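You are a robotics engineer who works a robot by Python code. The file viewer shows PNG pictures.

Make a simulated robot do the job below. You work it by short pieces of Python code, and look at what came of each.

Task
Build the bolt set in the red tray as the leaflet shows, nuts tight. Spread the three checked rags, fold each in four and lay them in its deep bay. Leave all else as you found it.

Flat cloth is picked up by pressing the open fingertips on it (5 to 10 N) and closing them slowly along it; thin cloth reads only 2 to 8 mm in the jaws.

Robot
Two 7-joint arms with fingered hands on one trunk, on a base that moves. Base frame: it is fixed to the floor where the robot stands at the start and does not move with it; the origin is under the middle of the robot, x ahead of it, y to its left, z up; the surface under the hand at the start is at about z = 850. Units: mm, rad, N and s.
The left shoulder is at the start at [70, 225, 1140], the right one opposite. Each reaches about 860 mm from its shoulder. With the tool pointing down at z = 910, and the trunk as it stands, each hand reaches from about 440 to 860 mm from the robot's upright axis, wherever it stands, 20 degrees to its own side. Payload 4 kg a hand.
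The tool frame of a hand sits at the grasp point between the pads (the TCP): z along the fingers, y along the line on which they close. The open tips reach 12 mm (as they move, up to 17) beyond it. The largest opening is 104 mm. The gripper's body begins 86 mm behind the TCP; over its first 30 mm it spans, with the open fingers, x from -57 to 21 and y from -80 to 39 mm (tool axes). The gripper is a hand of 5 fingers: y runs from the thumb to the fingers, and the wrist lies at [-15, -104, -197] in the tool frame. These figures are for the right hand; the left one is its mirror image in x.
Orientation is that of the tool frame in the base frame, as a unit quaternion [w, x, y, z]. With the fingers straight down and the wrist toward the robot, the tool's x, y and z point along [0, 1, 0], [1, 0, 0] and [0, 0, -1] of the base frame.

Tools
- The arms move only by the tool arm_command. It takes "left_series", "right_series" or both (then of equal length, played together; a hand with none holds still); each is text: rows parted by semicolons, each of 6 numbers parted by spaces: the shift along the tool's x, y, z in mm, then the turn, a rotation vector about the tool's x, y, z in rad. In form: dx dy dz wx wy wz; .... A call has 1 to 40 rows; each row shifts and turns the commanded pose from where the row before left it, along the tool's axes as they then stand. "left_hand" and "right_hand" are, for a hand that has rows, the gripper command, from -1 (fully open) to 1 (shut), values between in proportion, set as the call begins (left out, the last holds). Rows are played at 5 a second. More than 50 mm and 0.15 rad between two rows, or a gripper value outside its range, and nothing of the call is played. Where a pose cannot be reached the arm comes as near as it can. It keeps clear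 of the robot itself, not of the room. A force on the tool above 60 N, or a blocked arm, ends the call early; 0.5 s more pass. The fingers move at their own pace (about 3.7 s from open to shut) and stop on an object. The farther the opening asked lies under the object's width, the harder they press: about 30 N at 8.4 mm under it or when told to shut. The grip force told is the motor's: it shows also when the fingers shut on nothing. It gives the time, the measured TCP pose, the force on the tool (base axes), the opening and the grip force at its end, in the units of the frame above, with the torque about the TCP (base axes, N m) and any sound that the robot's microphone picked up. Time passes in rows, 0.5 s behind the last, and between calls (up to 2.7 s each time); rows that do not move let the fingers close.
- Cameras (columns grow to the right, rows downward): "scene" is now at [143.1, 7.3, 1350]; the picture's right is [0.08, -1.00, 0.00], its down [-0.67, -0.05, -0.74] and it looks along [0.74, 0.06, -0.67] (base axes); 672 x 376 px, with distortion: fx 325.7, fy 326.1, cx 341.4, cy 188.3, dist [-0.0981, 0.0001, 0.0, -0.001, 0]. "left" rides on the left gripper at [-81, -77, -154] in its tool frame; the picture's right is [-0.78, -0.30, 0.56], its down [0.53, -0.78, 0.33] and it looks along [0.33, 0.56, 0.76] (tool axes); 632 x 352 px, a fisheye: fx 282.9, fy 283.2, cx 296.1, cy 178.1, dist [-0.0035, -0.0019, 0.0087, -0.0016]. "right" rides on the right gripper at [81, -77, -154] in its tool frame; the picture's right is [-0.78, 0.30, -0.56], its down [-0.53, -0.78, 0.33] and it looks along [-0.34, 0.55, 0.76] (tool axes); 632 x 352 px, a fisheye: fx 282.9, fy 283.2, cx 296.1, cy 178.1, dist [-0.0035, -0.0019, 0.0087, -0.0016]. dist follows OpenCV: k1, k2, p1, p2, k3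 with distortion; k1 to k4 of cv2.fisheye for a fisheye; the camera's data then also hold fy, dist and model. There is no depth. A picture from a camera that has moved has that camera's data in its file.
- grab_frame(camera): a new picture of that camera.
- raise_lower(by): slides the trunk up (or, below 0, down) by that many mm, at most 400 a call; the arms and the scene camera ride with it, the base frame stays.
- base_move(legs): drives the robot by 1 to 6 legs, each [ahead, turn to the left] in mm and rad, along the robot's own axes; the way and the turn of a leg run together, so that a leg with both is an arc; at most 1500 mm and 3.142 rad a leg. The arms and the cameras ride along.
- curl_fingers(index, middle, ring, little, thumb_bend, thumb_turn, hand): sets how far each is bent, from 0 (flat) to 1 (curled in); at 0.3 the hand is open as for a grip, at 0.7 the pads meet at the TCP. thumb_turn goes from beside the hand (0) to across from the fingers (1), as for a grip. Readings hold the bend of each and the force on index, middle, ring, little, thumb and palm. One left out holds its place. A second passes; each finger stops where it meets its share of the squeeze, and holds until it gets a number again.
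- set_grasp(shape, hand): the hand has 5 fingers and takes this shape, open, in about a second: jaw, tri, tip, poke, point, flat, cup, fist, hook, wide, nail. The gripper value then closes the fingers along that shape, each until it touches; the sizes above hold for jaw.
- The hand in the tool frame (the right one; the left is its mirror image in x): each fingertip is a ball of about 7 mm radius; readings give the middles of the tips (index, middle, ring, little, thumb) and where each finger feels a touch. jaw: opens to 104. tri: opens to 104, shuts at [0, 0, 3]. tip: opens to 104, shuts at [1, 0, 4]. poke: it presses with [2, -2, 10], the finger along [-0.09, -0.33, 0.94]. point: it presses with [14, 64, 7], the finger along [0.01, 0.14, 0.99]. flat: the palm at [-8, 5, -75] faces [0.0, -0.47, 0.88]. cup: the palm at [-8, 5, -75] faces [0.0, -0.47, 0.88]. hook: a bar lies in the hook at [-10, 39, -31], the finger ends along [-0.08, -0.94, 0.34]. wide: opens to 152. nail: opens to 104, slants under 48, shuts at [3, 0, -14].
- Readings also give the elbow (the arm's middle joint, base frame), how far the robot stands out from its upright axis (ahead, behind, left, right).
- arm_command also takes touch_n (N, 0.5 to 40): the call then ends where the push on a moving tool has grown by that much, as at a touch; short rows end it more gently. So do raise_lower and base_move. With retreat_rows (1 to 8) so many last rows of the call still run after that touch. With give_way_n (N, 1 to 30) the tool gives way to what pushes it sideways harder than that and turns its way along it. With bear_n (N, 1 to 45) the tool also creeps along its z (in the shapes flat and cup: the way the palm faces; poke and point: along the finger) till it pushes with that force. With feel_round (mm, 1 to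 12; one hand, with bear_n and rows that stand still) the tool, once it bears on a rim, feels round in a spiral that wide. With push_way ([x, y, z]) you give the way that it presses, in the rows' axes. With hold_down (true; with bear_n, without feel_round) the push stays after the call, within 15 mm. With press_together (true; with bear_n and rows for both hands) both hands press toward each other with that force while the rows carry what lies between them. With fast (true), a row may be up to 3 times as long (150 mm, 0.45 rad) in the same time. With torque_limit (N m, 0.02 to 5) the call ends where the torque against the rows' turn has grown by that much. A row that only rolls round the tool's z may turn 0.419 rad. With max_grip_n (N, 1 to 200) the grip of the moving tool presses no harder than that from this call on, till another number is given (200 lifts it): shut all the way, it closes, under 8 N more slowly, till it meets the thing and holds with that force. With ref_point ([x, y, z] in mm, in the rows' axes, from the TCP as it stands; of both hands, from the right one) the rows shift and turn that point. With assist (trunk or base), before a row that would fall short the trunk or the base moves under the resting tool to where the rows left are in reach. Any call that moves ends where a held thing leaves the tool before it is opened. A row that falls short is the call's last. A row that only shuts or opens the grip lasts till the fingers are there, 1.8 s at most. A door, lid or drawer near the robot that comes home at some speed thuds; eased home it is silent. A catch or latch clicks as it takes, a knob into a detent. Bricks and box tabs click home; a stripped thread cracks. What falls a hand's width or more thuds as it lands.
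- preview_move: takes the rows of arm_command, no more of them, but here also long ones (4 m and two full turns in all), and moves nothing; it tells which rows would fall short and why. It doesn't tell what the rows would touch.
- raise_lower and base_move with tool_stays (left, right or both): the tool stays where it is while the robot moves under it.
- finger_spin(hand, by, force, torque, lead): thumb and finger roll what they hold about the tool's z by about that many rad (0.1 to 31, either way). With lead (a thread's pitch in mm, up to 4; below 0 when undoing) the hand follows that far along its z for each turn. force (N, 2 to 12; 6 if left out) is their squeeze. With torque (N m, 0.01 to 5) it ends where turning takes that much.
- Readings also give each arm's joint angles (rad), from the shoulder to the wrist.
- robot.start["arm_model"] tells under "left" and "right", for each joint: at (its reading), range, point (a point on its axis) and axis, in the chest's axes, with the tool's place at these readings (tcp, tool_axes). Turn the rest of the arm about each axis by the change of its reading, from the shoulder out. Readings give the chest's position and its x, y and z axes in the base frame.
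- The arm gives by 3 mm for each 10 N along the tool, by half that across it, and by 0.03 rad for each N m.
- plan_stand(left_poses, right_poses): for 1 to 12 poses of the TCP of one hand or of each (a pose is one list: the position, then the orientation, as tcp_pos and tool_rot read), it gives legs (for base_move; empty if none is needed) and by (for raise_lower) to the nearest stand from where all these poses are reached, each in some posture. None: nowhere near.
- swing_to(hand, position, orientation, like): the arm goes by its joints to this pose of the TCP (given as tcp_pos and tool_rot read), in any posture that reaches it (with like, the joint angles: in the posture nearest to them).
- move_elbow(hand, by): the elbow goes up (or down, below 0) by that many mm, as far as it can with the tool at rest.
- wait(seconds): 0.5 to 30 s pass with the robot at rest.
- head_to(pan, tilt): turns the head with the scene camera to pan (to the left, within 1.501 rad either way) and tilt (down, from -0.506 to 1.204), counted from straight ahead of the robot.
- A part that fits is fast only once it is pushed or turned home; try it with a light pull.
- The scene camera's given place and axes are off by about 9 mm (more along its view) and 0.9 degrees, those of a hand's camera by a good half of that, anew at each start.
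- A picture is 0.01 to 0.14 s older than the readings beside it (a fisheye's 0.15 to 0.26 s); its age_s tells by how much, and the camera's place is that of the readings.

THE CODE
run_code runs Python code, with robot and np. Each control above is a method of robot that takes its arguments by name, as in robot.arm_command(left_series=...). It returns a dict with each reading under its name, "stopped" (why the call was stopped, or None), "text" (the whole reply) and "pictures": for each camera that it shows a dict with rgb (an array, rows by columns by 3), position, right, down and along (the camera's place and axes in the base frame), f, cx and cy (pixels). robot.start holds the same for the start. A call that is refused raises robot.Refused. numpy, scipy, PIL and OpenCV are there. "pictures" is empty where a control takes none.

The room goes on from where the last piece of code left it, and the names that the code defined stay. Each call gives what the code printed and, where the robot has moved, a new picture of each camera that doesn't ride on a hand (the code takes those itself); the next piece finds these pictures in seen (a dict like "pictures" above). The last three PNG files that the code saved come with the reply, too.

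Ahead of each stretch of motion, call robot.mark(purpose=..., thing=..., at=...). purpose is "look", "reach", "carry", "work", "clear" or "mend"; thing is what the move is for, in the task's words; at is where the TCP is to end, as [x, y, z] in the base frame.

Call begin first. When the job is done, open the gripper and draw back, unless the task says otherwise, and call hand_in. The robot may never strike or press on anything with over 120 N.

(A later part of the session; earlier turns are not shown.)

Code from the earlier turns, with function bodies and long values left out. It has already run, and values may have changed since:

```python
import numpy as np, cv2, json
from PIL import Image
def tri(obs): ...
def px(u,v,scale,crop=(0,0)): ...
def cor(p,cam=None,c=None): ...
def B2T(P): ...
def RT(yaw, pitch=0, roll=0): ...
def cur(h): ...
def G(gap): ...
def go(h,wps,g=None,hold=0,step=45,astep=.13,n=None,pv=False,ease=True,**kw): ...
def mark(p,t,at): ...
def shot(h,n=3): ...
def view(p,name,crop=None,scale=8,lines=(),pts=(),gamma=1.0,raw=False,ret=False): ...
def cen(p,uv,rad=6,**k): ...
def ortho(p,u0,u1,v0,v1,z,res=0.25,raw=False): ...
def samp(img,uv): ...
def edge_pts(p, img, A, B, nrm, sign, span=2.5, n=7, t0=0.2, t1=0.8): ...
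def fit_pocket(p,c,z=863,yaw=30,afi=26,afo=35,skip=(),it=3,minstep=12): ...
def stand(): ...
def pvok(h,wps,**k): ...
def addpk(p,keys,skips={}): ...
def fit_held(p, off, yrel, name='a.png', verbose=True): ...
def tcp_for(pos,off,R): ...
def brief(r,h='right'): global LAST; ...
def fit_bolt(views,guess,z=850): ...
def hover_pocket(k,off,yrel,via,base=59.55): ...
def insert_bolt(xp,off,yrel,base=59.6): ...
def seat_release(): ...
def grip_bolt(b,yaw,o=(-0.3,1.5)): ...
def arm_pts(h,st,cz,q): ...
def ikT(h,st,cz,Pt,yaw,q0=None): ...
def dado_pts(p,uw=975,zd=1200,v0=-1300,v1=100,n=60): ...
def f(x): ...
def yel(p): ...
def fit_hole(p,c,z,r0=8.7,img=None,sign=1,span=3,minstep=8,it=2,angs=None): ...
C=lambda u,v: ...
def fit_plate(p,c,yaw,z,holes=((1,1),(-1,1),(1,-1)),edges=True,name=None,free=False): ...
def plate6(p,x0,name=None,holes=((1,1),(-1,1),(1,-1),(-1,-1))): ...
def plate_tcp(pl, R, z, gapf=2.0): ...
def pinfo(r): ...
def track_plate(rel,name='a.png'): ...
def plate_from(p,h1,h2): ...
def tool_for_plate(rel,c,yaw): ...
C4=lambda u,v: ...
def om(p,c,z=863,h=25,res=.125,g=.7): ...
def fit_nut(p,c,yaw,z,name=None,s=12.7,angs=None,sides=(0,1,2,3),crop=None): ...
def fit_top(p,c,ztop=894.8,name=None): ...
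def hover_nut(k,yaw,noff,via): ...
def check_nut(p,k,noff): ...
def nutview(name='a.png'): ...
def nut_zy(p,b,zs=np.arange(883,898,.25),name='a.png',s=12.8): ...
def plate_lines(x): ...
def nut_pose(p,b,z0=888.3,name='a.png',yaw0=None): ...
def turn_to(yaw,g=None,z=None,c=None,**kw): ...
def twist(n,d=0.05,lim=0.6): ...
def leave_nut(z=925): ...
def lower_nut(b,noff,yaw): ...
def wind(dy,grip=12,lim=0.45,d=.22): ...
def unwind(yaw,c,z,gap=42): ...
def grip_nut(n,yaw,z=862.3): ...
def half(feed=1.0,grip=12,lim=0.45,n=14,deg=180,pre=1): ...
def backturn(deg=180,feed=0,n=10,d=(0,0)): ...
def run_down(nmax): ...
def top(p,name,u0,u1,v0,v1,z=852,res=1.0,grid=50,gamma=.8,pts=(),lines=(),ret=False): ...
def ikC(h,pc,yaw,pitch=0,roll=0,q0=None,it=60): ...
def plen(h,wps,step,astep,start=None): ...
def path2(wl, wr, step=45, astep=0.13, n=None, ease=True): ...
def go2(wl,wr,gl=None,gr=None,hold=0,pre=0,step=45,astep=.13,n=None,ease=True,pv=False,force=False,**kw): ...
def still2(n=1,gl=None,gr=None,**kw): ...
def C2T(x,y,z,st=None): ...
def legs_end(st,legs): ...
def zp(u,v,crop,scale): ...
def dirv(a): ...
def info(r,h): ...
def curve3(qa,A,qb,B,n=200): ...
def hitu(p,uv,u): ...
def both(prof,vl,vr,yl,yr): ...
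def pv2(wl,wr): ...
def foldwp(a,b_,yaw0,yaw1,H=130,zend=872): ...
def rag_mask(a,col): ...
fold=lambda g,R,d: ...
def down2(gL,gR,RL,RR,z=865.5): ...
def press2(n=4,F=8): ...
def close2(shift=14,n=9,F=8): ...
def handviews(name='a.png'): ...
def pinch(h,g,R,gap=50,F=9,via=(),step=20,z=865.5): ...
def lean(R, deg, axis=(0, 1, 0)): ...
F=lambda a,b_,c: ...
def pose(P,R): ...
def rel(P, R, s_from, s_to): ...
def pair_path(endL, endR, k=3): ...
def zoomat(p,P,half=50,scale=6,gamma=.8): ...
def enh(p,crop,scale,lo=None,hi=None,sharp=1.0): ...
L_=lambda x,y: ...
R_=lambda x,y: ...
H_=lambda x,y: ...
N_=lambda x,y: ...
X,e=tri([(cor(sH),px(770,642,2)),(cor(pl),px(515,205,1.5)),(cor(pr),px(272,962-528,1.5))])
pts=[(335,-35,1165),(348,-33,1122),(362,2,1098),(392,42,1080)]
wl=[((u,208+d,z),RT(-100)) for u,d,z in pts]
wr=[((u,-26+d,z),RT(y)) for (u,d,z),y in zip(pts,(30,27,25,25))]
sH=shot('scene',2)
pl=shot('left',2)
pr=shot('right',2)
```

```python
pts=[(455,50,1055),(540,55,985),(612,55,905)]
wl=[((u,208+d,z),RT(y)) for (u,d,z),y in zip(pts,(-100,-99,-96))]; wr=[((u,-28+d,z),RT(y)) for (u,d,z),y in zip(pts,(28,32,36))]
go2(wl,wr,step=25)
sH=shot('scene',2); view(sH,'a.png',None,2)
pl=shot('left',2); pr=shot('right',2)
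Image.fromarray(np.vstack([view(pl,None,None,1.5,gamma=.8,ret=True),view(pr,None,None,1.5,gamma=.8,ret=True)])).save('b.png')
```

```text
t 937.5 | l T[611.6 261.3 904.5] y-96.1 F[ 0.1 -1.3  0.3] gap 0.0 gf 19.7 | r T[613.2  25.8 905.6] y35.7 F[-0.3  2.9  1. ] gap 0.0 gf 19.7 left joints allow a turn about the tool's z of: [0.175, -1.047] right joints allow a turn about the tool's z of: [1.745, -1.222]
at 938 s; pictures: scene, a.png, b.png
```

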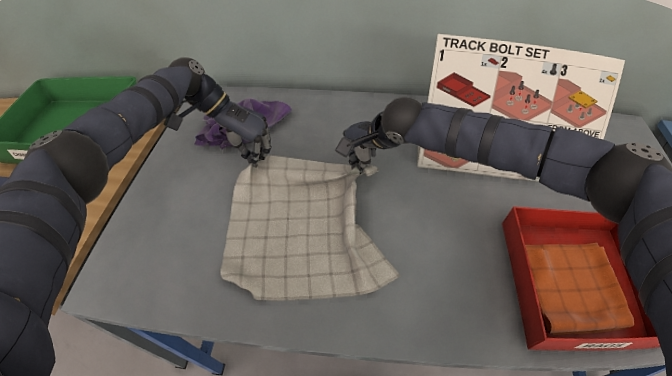

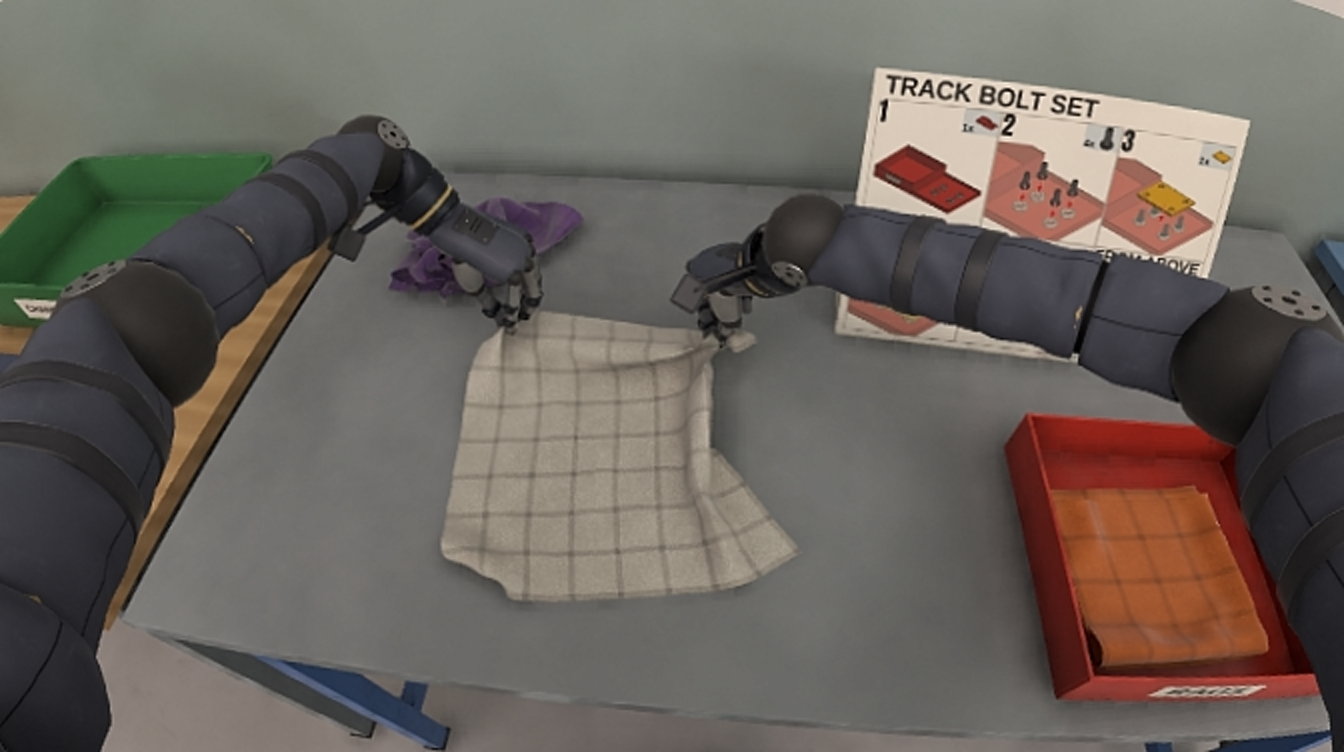

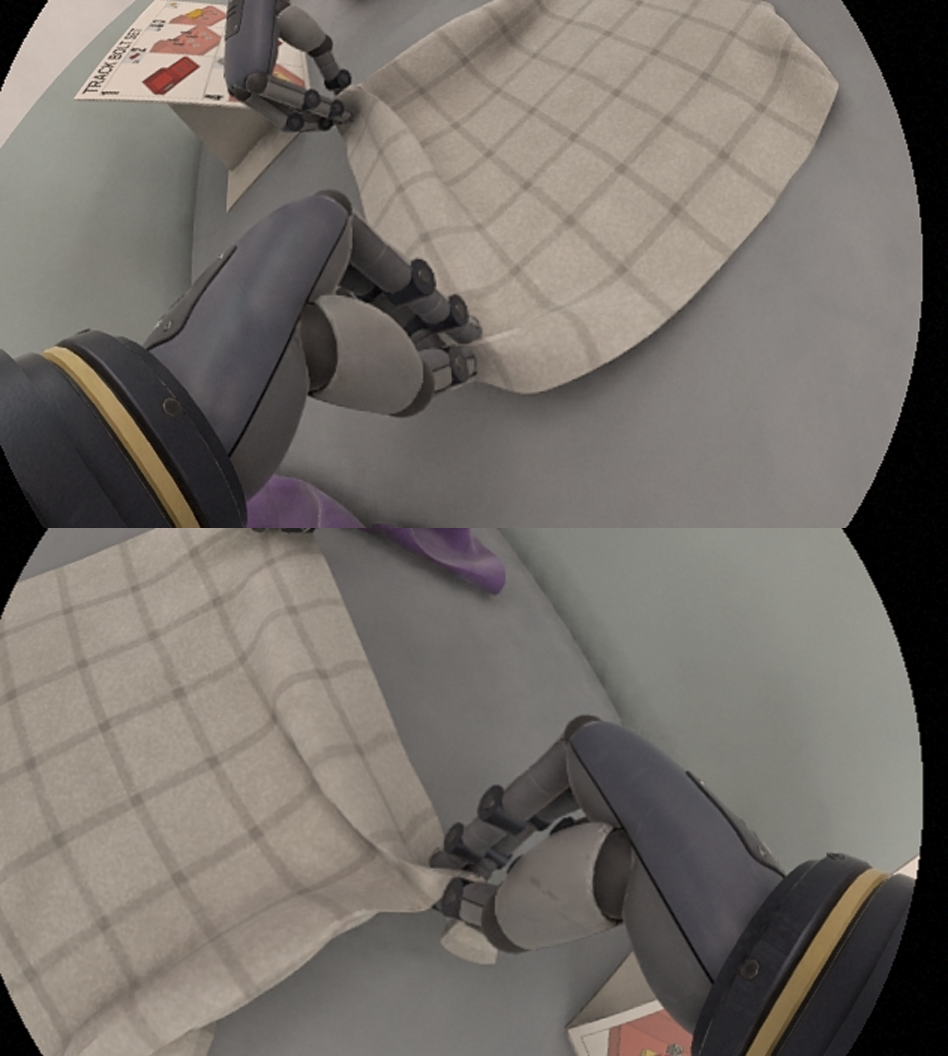

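```python
sH=shot('scene',6); pl=shot('left',4); pr=shot('right',4)
top(sH,'a.png',260,800,-160,400,z=852,res=.56,grid=50)
a=top(pl,None,270,520,100,350,z=852,res=.4,grid=25,ret=True); b=top(pr,None,420,700,-100,150,z=852,res=.448,grid=25,ret=True)
Image.fromarray(np.hstack([a,b[:a.shape[0]]])).save('b.png')
```

```text
at 938 s; pictures: a.png, b.png
```

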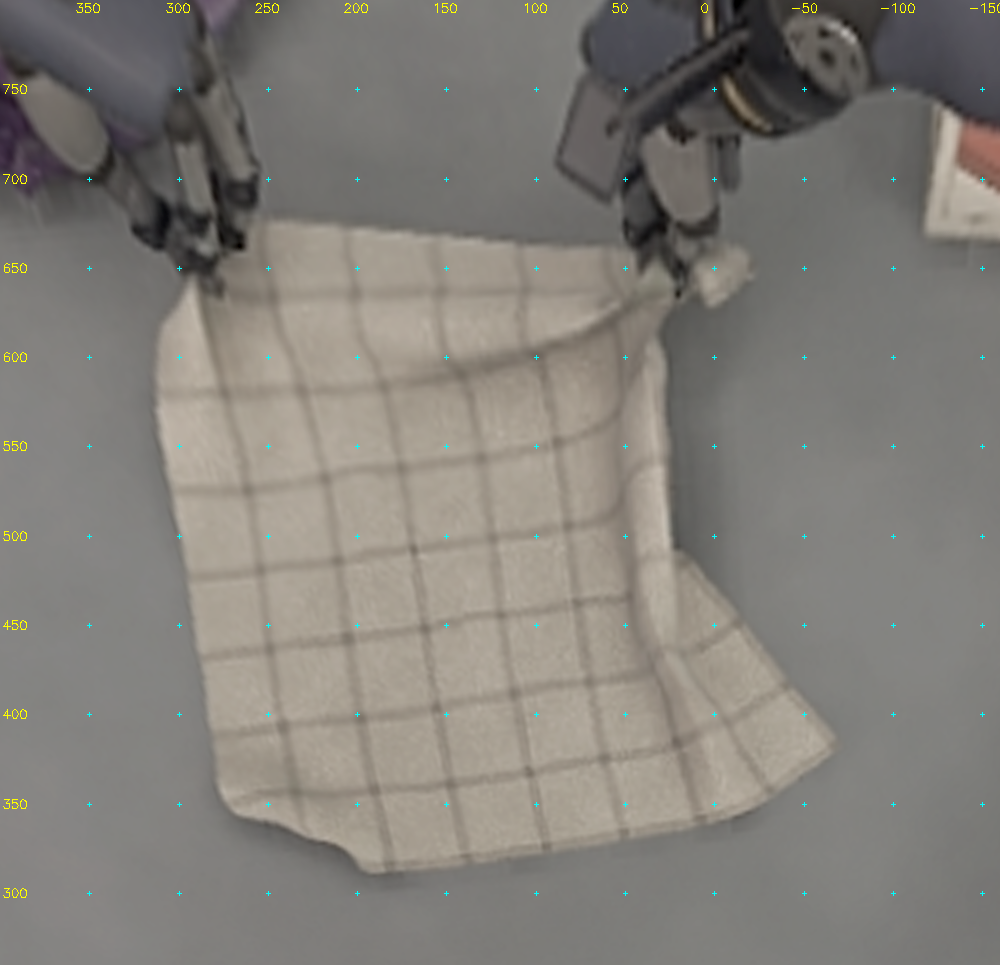

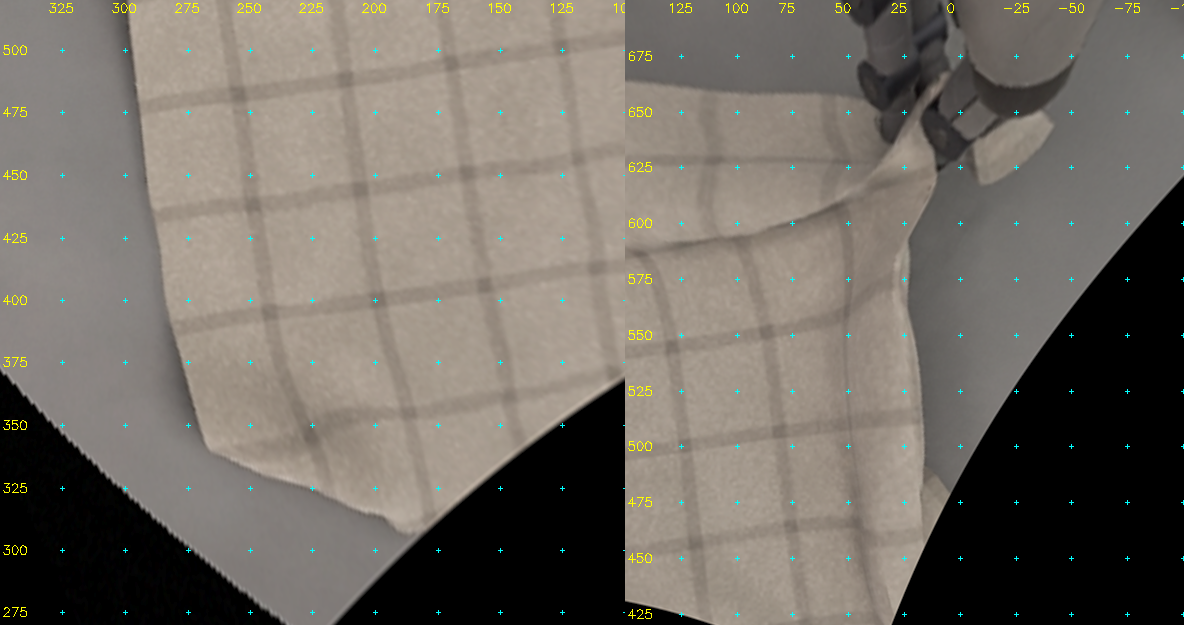

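```python
mark('work','white rag',(688,262,890))
r=brief(robot.base_move(legs=[[75,0]]),'both'); print(stand())
sH=shot('scene',4); pl=shot('left',3); pr=shot('right',3)
top(sH,'a.png',300,840,-160,400,z=852,res=.56,grid=50)
a=top(pl,None,330,580,100,350,z=852,res=.4,grid=25,ret=True); b=top(pr,None,490,770,-100,150,z=852,res=.448,grid=25,ret=True)
Image.fromarray(np.hstack([a,b[:a.shape[0]]])).save('b.png')
```

```text
t 939.5 | l T[689.9 261.6 901.8] y-96.2 F[ 0.3 -0.2  0.7] gap 0.0 gf 19.6 | r T[691.3  25.7 902.5] y35.7 F[0.6 3.1 1.2] gap 0.0 gf 20.3
(np.float64(65.94637942613754), np.float64(-2.524884271388422), np.float64(0.005129504853078393))
at 940 s; pictures: scene, a.png, b.png
```

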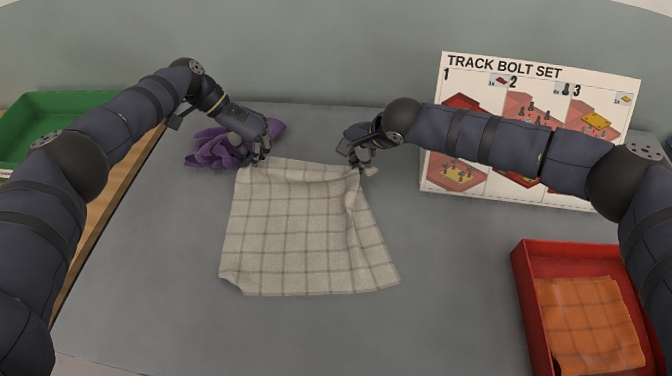

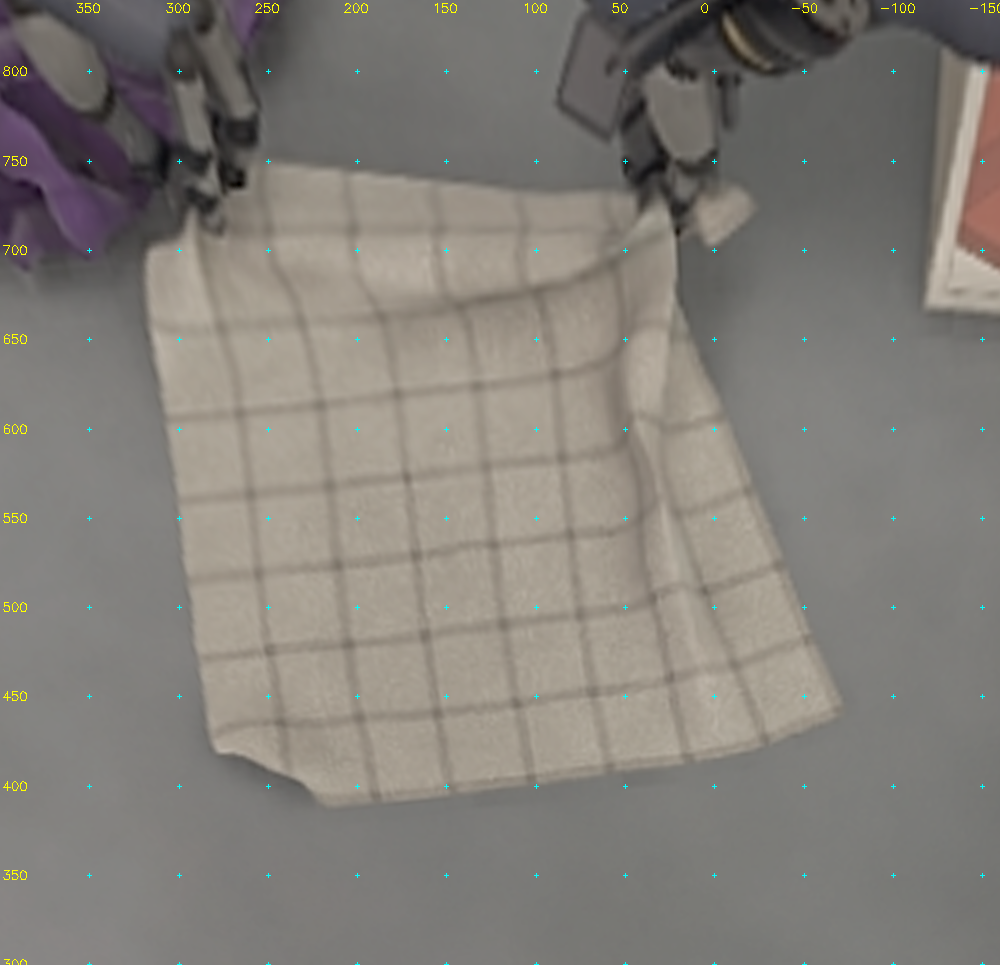

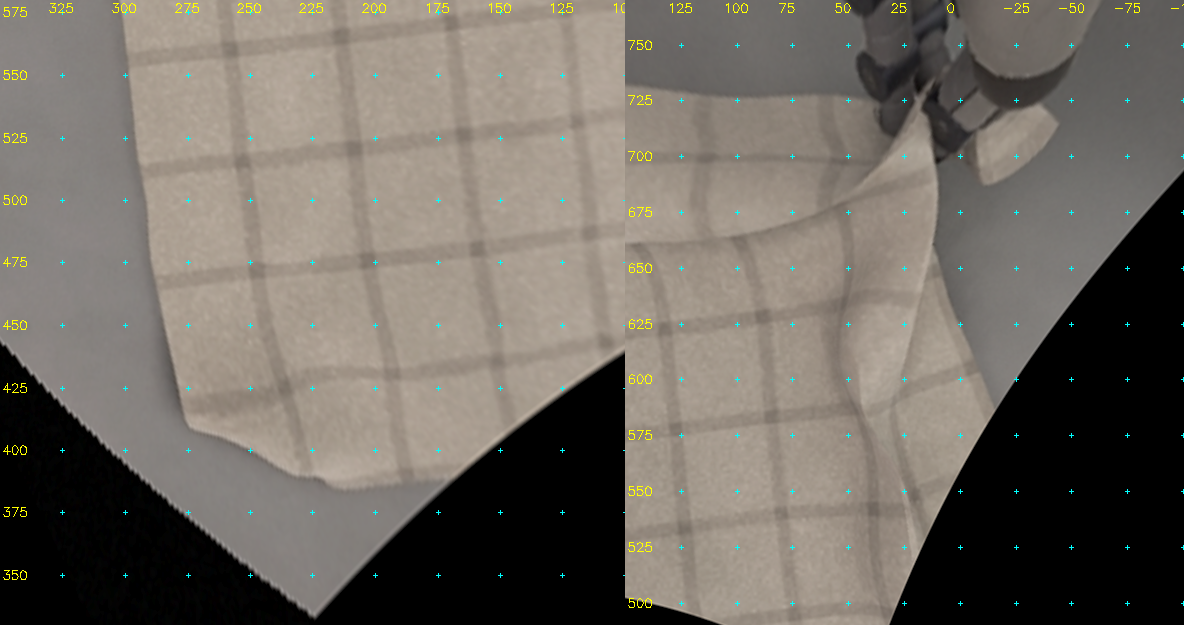

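```python
go2([((692,256,880),RT(-98,.7)),((692,255,866.5),RT(-98,.7))],[((722,22,885),RT(42,.7)),((736,21,866.5),RT(45,.7))],step=15)
wl=[((697,274,864),RT(-98,.7))]; wr=[((722,1,864),RT(45,.7))]
go2(wl,wr,gl=G(42),gr=G(48),n=6,ease=False,hold=1)
pl,pr=handviews('b.png')
sH=shot('scene',4); top(sH,'a.png',300,840,-160,400,z=852,res=.56,grid=50)
```

```text
t 941.4 | l T[688.  254.6 869.6] y-98.1 F[ 1.1 -0.5  1. ] gap 0.0 gf 19.7 | r T[732.2  21.1 869.7] y44.7 F[-0.1  2.7  1.5] gap 0.0 gf 20.0 left joints allow a turn about the tool's z of: [0.0, -1.047] right joints allow a turn about the tool's z of: [1.571, -0.524]
PV: left hand would fall short: row 4 (row 4: the arm is stretched; short by 3.0 mm and 0.0 rad; the last pose is in reach with the trunk moved by -50.0 mm; with assist the robot looks for a place from which the rows are in reach)
Traceback (most recent call last):
  File "code222", line 3, in <module>
    go2(wl,wr,gl=G(42),gr=G(48),n=6,ease=False,hold=1)
    ~~~^^^^^^^^^^^^^^^^^^^^^^^^^^^^^^^^^^^^^^^^^^^^^^^
  File "code140", line 27, in go2
    if not ok and not force: raise RuntimeError('not in reach')
                             ^^^^^^^^^^^^^^^^^^^^^^^^^^^^^^^^^^
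RuntimeError: not in reach
at 941 s; pictures: scene
```

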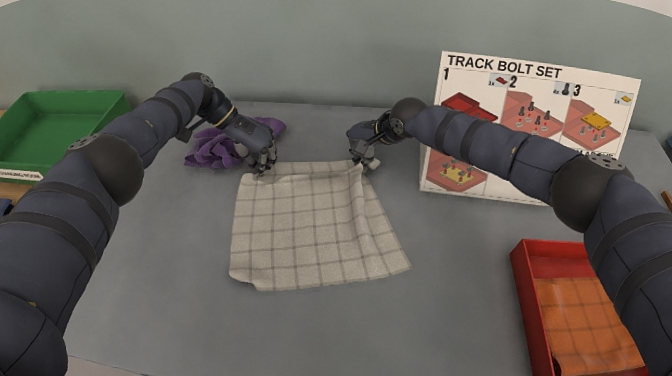

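```python
wl=[((688,272,863),RT(-91,.7))]; wr=[((719,2,863),RT(45,.7))]
go2(wl,wr,gl=G(42),gr=G(48),n=6,ease=False,hold=1)
pl,pr=handviews('b.png')
sH=shot('scene',4); top(sH,'a.png',300,840,-160,400,z=852,res=.56,grid=50)
```

```text
t 942.9 | l T[688.6 271.9 862.9] y-91.1 F[ 0.5 -0.7  1.4] gap 42.8 gf 0.1 | r T[719.2   1.5 863. ] y45.2 F[0.9 4.6 2. ] gap 47.8 gf 0.0 left joints allow a turn about the tool's z of: [0.0, -0.873] right joints allow a turn about the tool's z of: [1.745, -0.698]
at 943 s; pictures: scene, b.png, a.png
```

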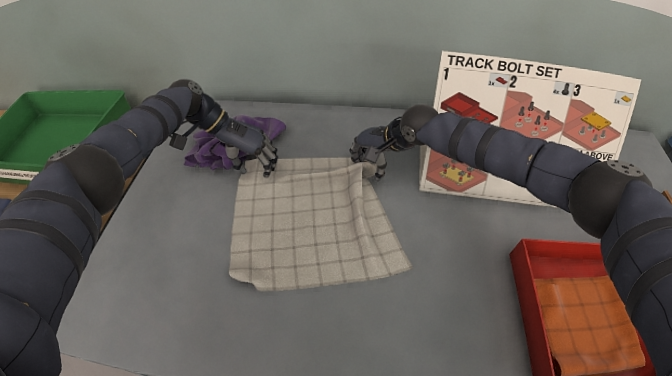

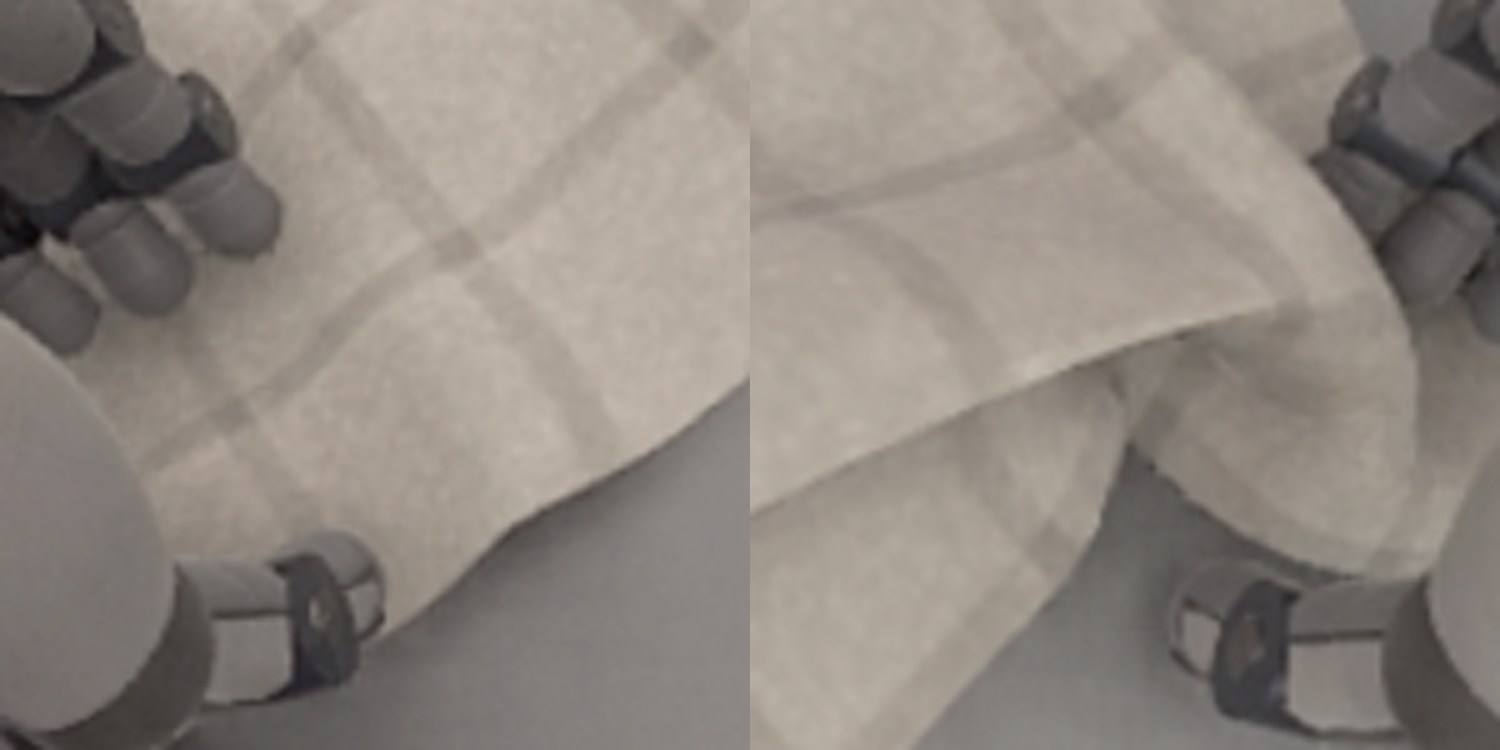

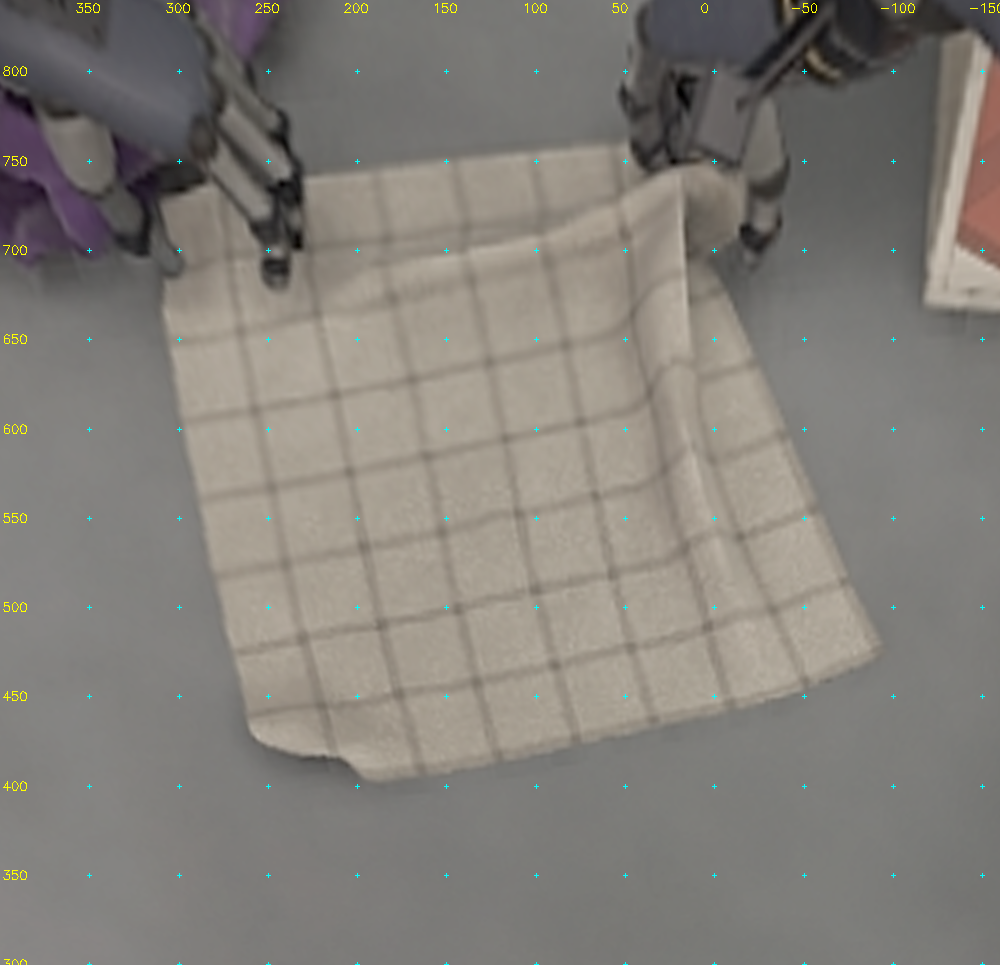

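```python
go('right',[((722,0,882),RT(45,0)),((722,-14,897),RT(45,-2))],step=14)
pr=shot('right',4); sH=shot('scene',4); pl=shot('left',3)
a=top(pr,None,620,820,-90,110,z=852,res=.33,grid=20,ret=True); b=top(sH,None,620,820,-90,110,z=852,res=.33,grid=20,ret=True)
Image.fromarray(np.hstack([a,b])).save('a.png')
Image.fromarray(np.hstack([zoomat(pr,(730,0,855),80,4),zoomat(pl,(730,0,855),80,4)])).save('b.png')
```

```text
t 944.2 | r T[722.1 -13.6 896.7] y45.2 F[0.3 3.8 0.1] gap 47.8 gf 0.0 right joints allow a turn about the tool's z of: [1.745, -0.698]
right [ 614.43   -7.72 1054.2 ] (200, 138)
left [ 608.15  353.62 1015.  ] (140, 0)
at 944 s; pictures: scene, a.png, b.png
```

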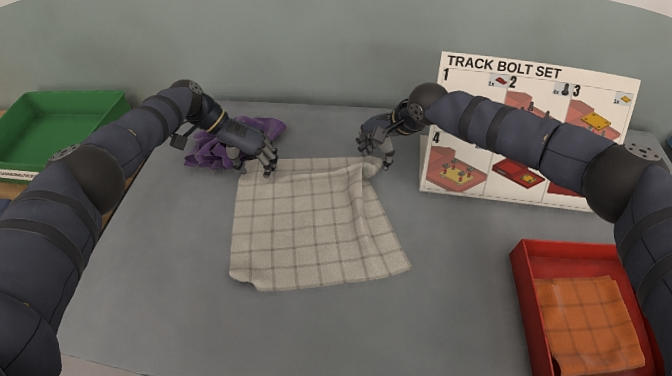

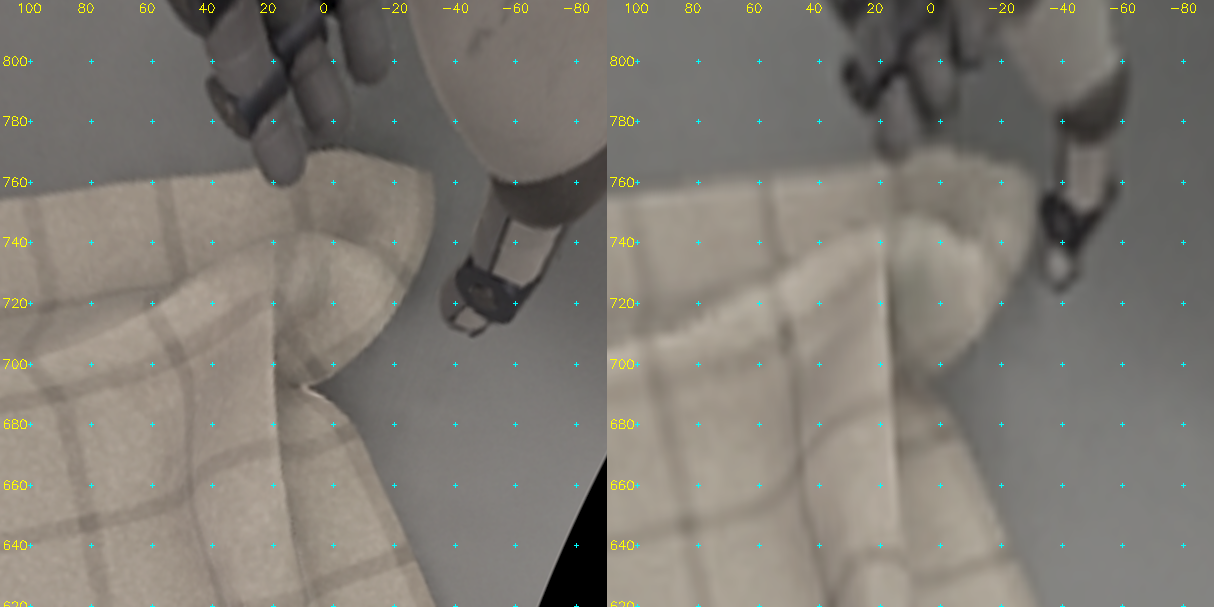

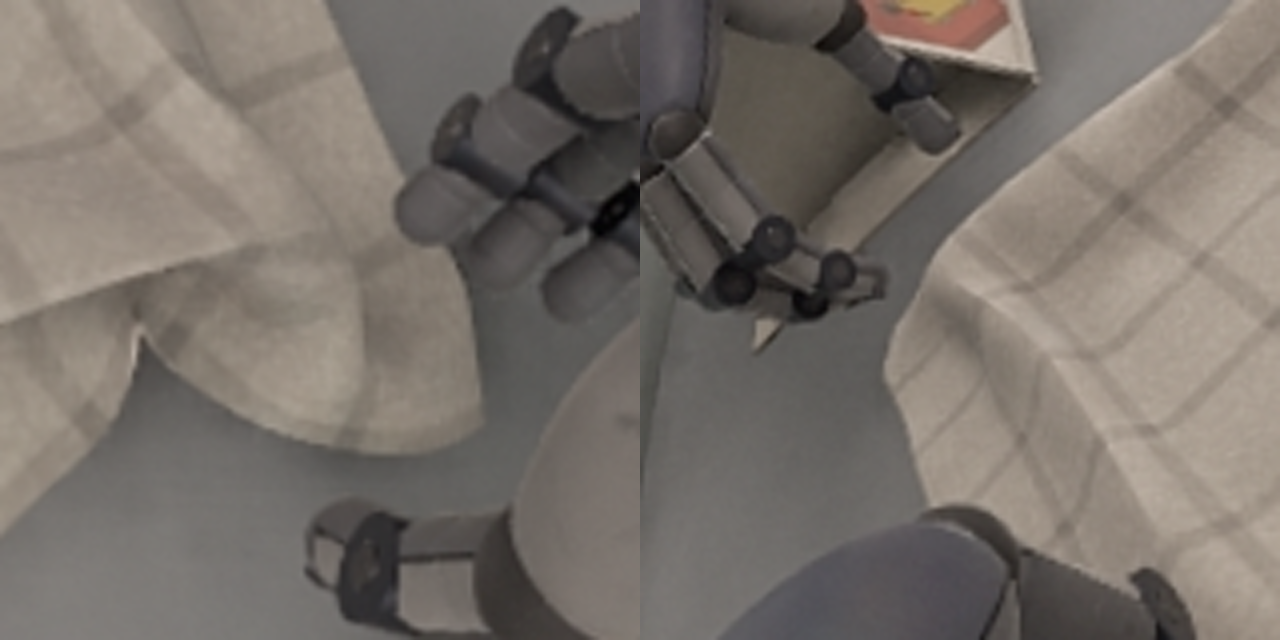

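```python
mark('work','white rag',(792,-20,863))
R=RT(15,0)
w=[((745,-11,888),RT(22,0)),((751,-11,874),R),((751,-11,864.5),R)]
assert pvok('right',w+[((751,-11,859),R),((794,-21,859),R)])
go('right',w,g=G(6),n=8)
go('right',[((752,-11,864.5),R)],n=2,bear_n=5)
z=B2T(cur('right')[0])[2]
go('right',[((794,-21,z),R)],n=6,bear_n=5)
pr=shot('right',4); sH=shot('scene',4)
top(sH,'a.png',300,840,-160,400,z=852,res=.56,grid=50)
top(pr,'b.png',620,840,-110,110,z=852,res=.33,grid=20)
```

```text
t 946.2 | r T[751.6 -10.5 865. ] y14.9 F[0.  2.1 1.7] gap 7.7 gf 0.1 right joints allow a turn about the tool's z of: [1.047, -0.349]
t 946.8 | r T[751.6 -11.  863.4] y15.0 F[-0.6  2.4  1.9] gap 7.7 gf 0.1 right joints allow a turn about the tool's z of: [1.047, -0.349]
t 948.5 | r T[793.7 -20.7 863.1] y15.0 F[-1.4  2.6  4.6] gap 7.5 gf 0.1 right joints allow a turn about the tool's z of: [0.698, -0.175]
at 948 s; pictures: scene, a.png, b.png
```

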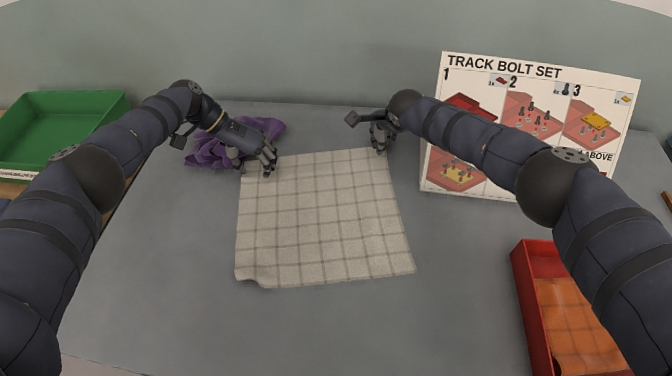

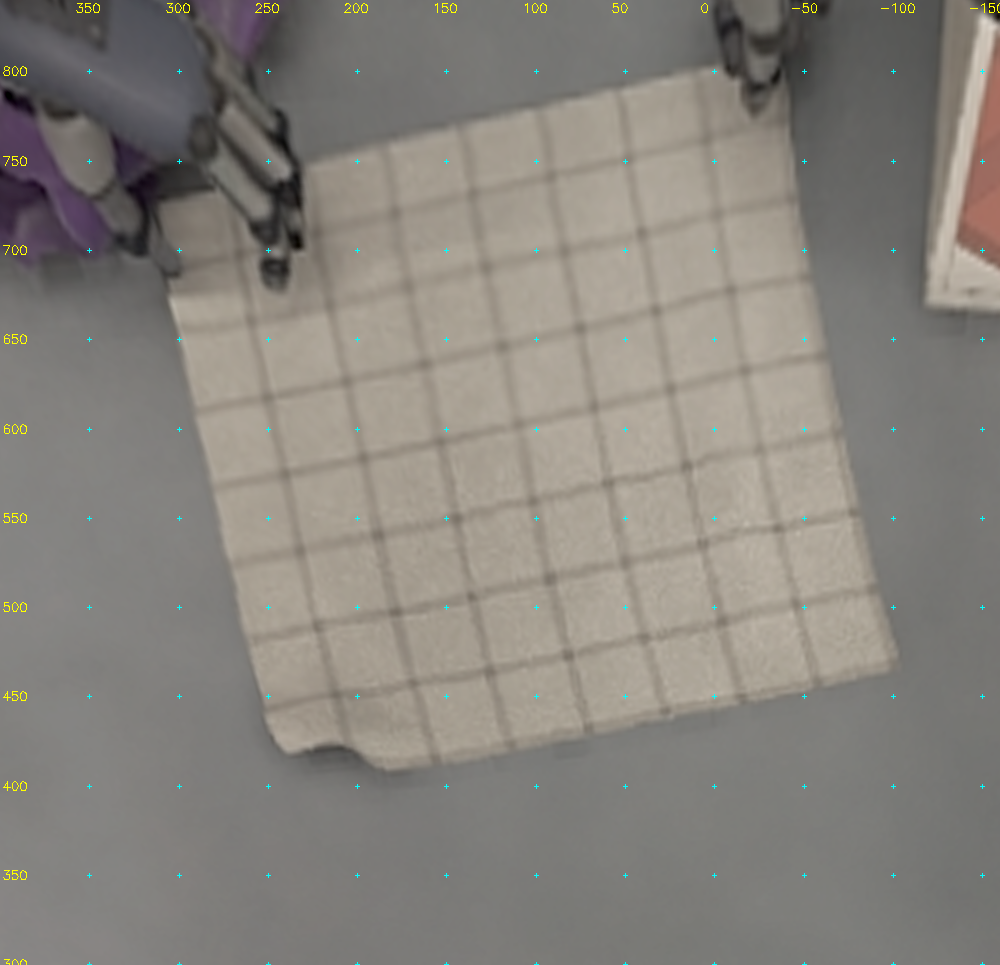

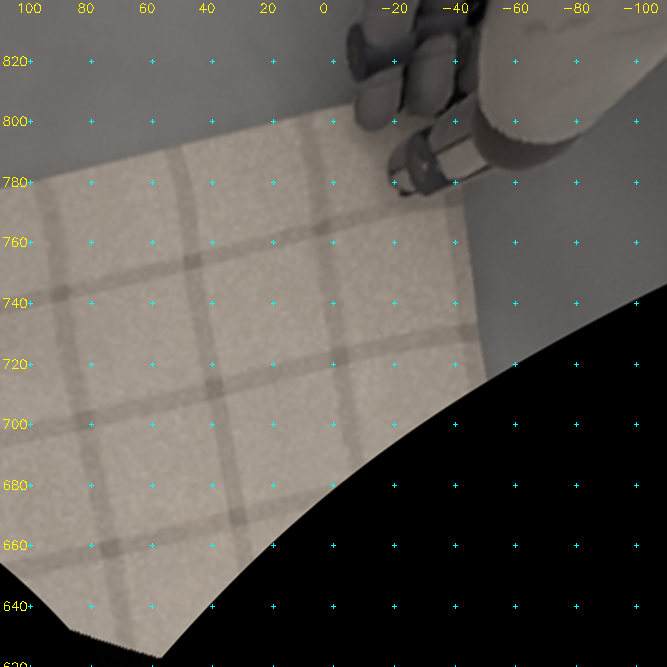

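```python
gL=(572,250); gR=(634,-33); RL=RT(12,.9); RR=RT(12,.9)
mark('reach','white rag',(gL[0],gL[1],865))
wl=[((682,270,895),RT(-85)),((630,262,935),RT(-40)),((578,252,915),RT(8)),((gL[0],gL[1],900),RL)]
wr=[((788,-20,893),RT(15)),((715,-26,930),RT(14)),((645,-32,915),RT(12)),((gR[0],gR[1],900),RR)]
go2(wl,wr,gl=G(50),gr=G(50),step=30,astep=.14)
pl=shot('left',4); pr=shot('right',4); sH=shot('scene',4)
top(sH,'a.png',340,840,-160,360,z=852,res=.52,grid=50,pts=[gL,gR])
a=top(pl,None,380,760,120,330,z=852,res=.45,grid=25,ret=True,pts=[gL]); b=top(pr,None,450,830,-120,90,z=852,res=.45,grid=25,ret=True,pts=[gR])
Image.fromarray(np.hstack([a,b])).save('b.png')
```

```text
t 951.9 | l T[571.7 249.3 899.4] y12.2 F[-0.8 -0.1  0.3] gap 50.0 gf 0.1 | r T[634.4 -34.  898.3] y12.1 F[1.6 2.4 2.1] gap 50.0 gf 0.0 left joints allow a turn about the tool's z of: [0.873, -1.92] right joints allow a turn about the tool's z of: [2.269, -0.698]
at 952 s; pictures: scene, a.png, b.png
```

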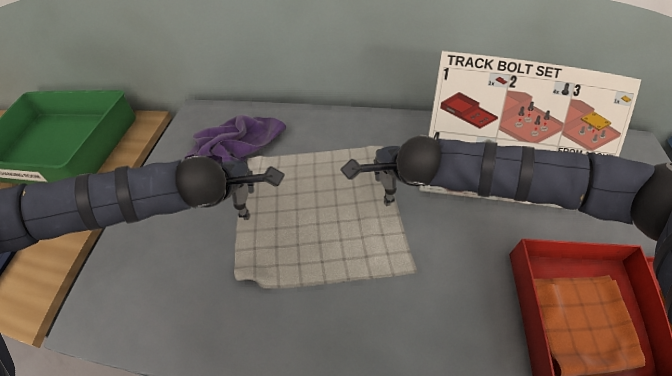

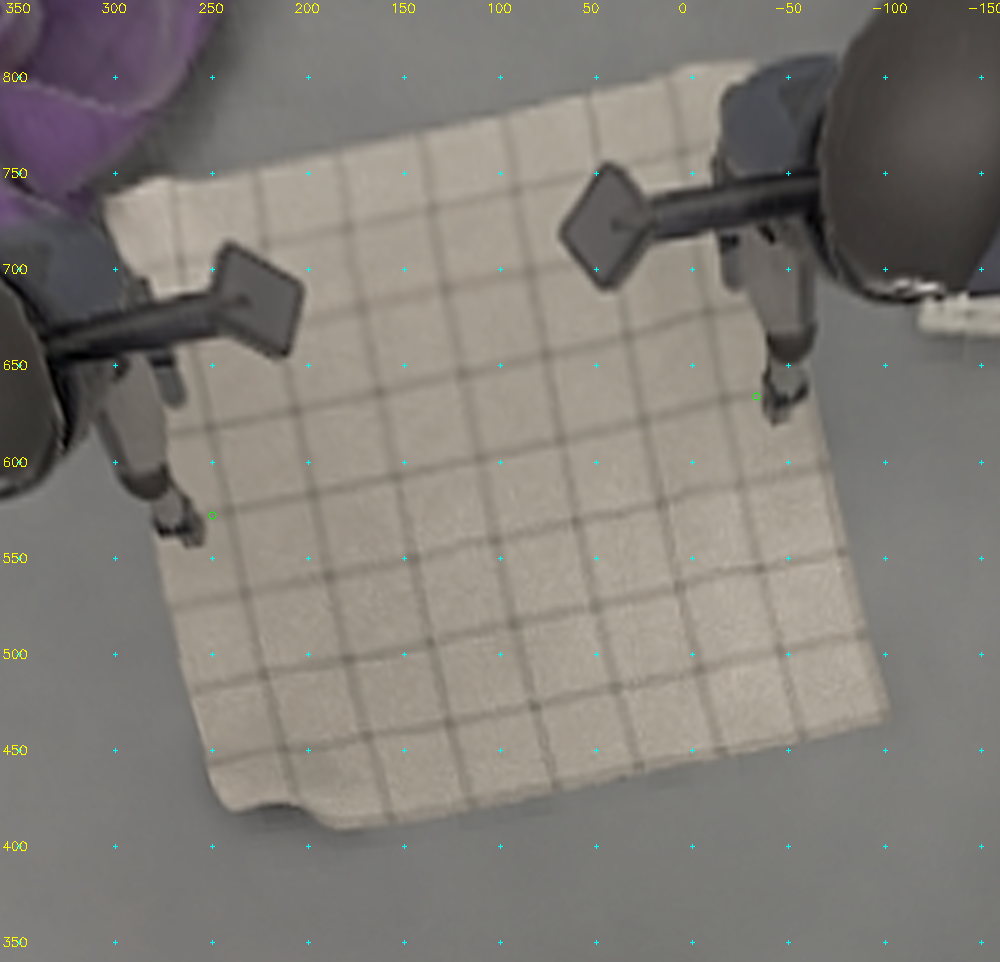

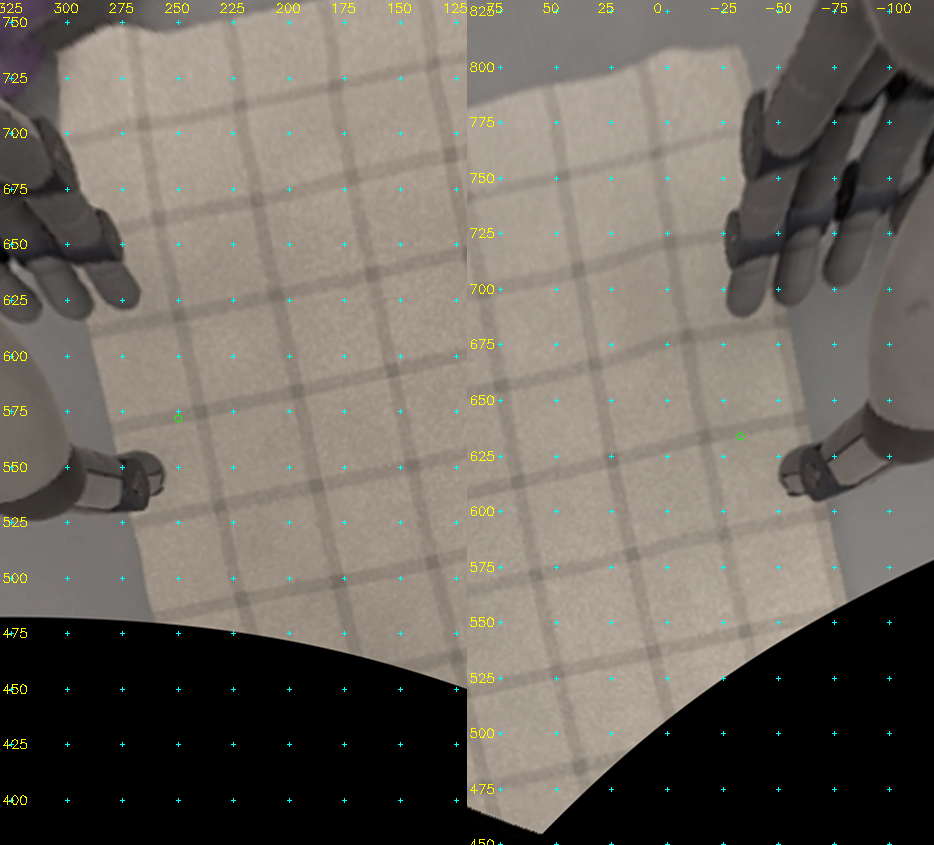

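```python
gL=(571,249); gR=(632.5,-33)
down2(gL,gR,RL,RR)
mark('work','white rag',(gL[0],gL[1],863))
press2(5,9)
r=still2(8,gl=1,gr=1,bear_n=9,max_grip_n=7); info(r,'left'); info(r,'right')
pl,pr=handviews('a.png')
sH=shot('scene',3); top(sH,'b.png',340,840,-160,360,z=852,res=.6,grid=50)
```

```text
t 952.8 | l T[571.6 249.8 865.6] y12.1 F[-0.2 -0.1  0.4] gap 50.0 gf 0.1 | r T[632.7 -33.  864.9] y12.1 F[0.6 2.5 1.2] gap 50.0 gf 0.0 left joints allow a turn about the tool's z of: [0.873, -1.92] right joints allow a turn about the tool's z of: [2.094, -0.698]
t 954.3 | l T[570.9 248.2 862.2] y12.0 F[ 0.4 -0.6  9.1] gap 50.5 gf 0.0 | r T[632.  -32.1 863.1] y12.2 F[1.6 2.1 8.8] gap 50.0 gf 0.1 left joints allow a turn about the tool's z of: [0.873, -1.92] right joints allow a turn about the tool's z of: [2.094, -0.698]
t 958.5 | l T[570.8 248.5 862.7] y11.9 F[ 0.5 -1.7  9.6] gap 0.0 gf 7.0 | r T[630.9 -31.3 862.3] y12.2 F[-0.3  3.4  8.1] gap 2.4 gf 6.9 left joints allow a turn about the tool's z of: [0.873, -1.92] right joints allow a turn about the tool's z of: [2.094, -0.698]
   left [[-4.7, 1.5, 3.0], [10.7, -0.1, 3.6], [-1.1, -8.8, 2.6]] [0.0, 0.0, 0.1, 0.0, 0.0, 0.1] [0.6, -1.95, 8.66]
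   right [[5.3, -0.3, 2.3], [-11.3, -1.5, 3.3], [-1.0, -17.7, 1.9]] [0.1, 0.0, 0.1, 0.0, 0.1, 0.2] [-0.68, 2.48, 8.83]
at 959 s; pictures: scene, a.png, b.png
```

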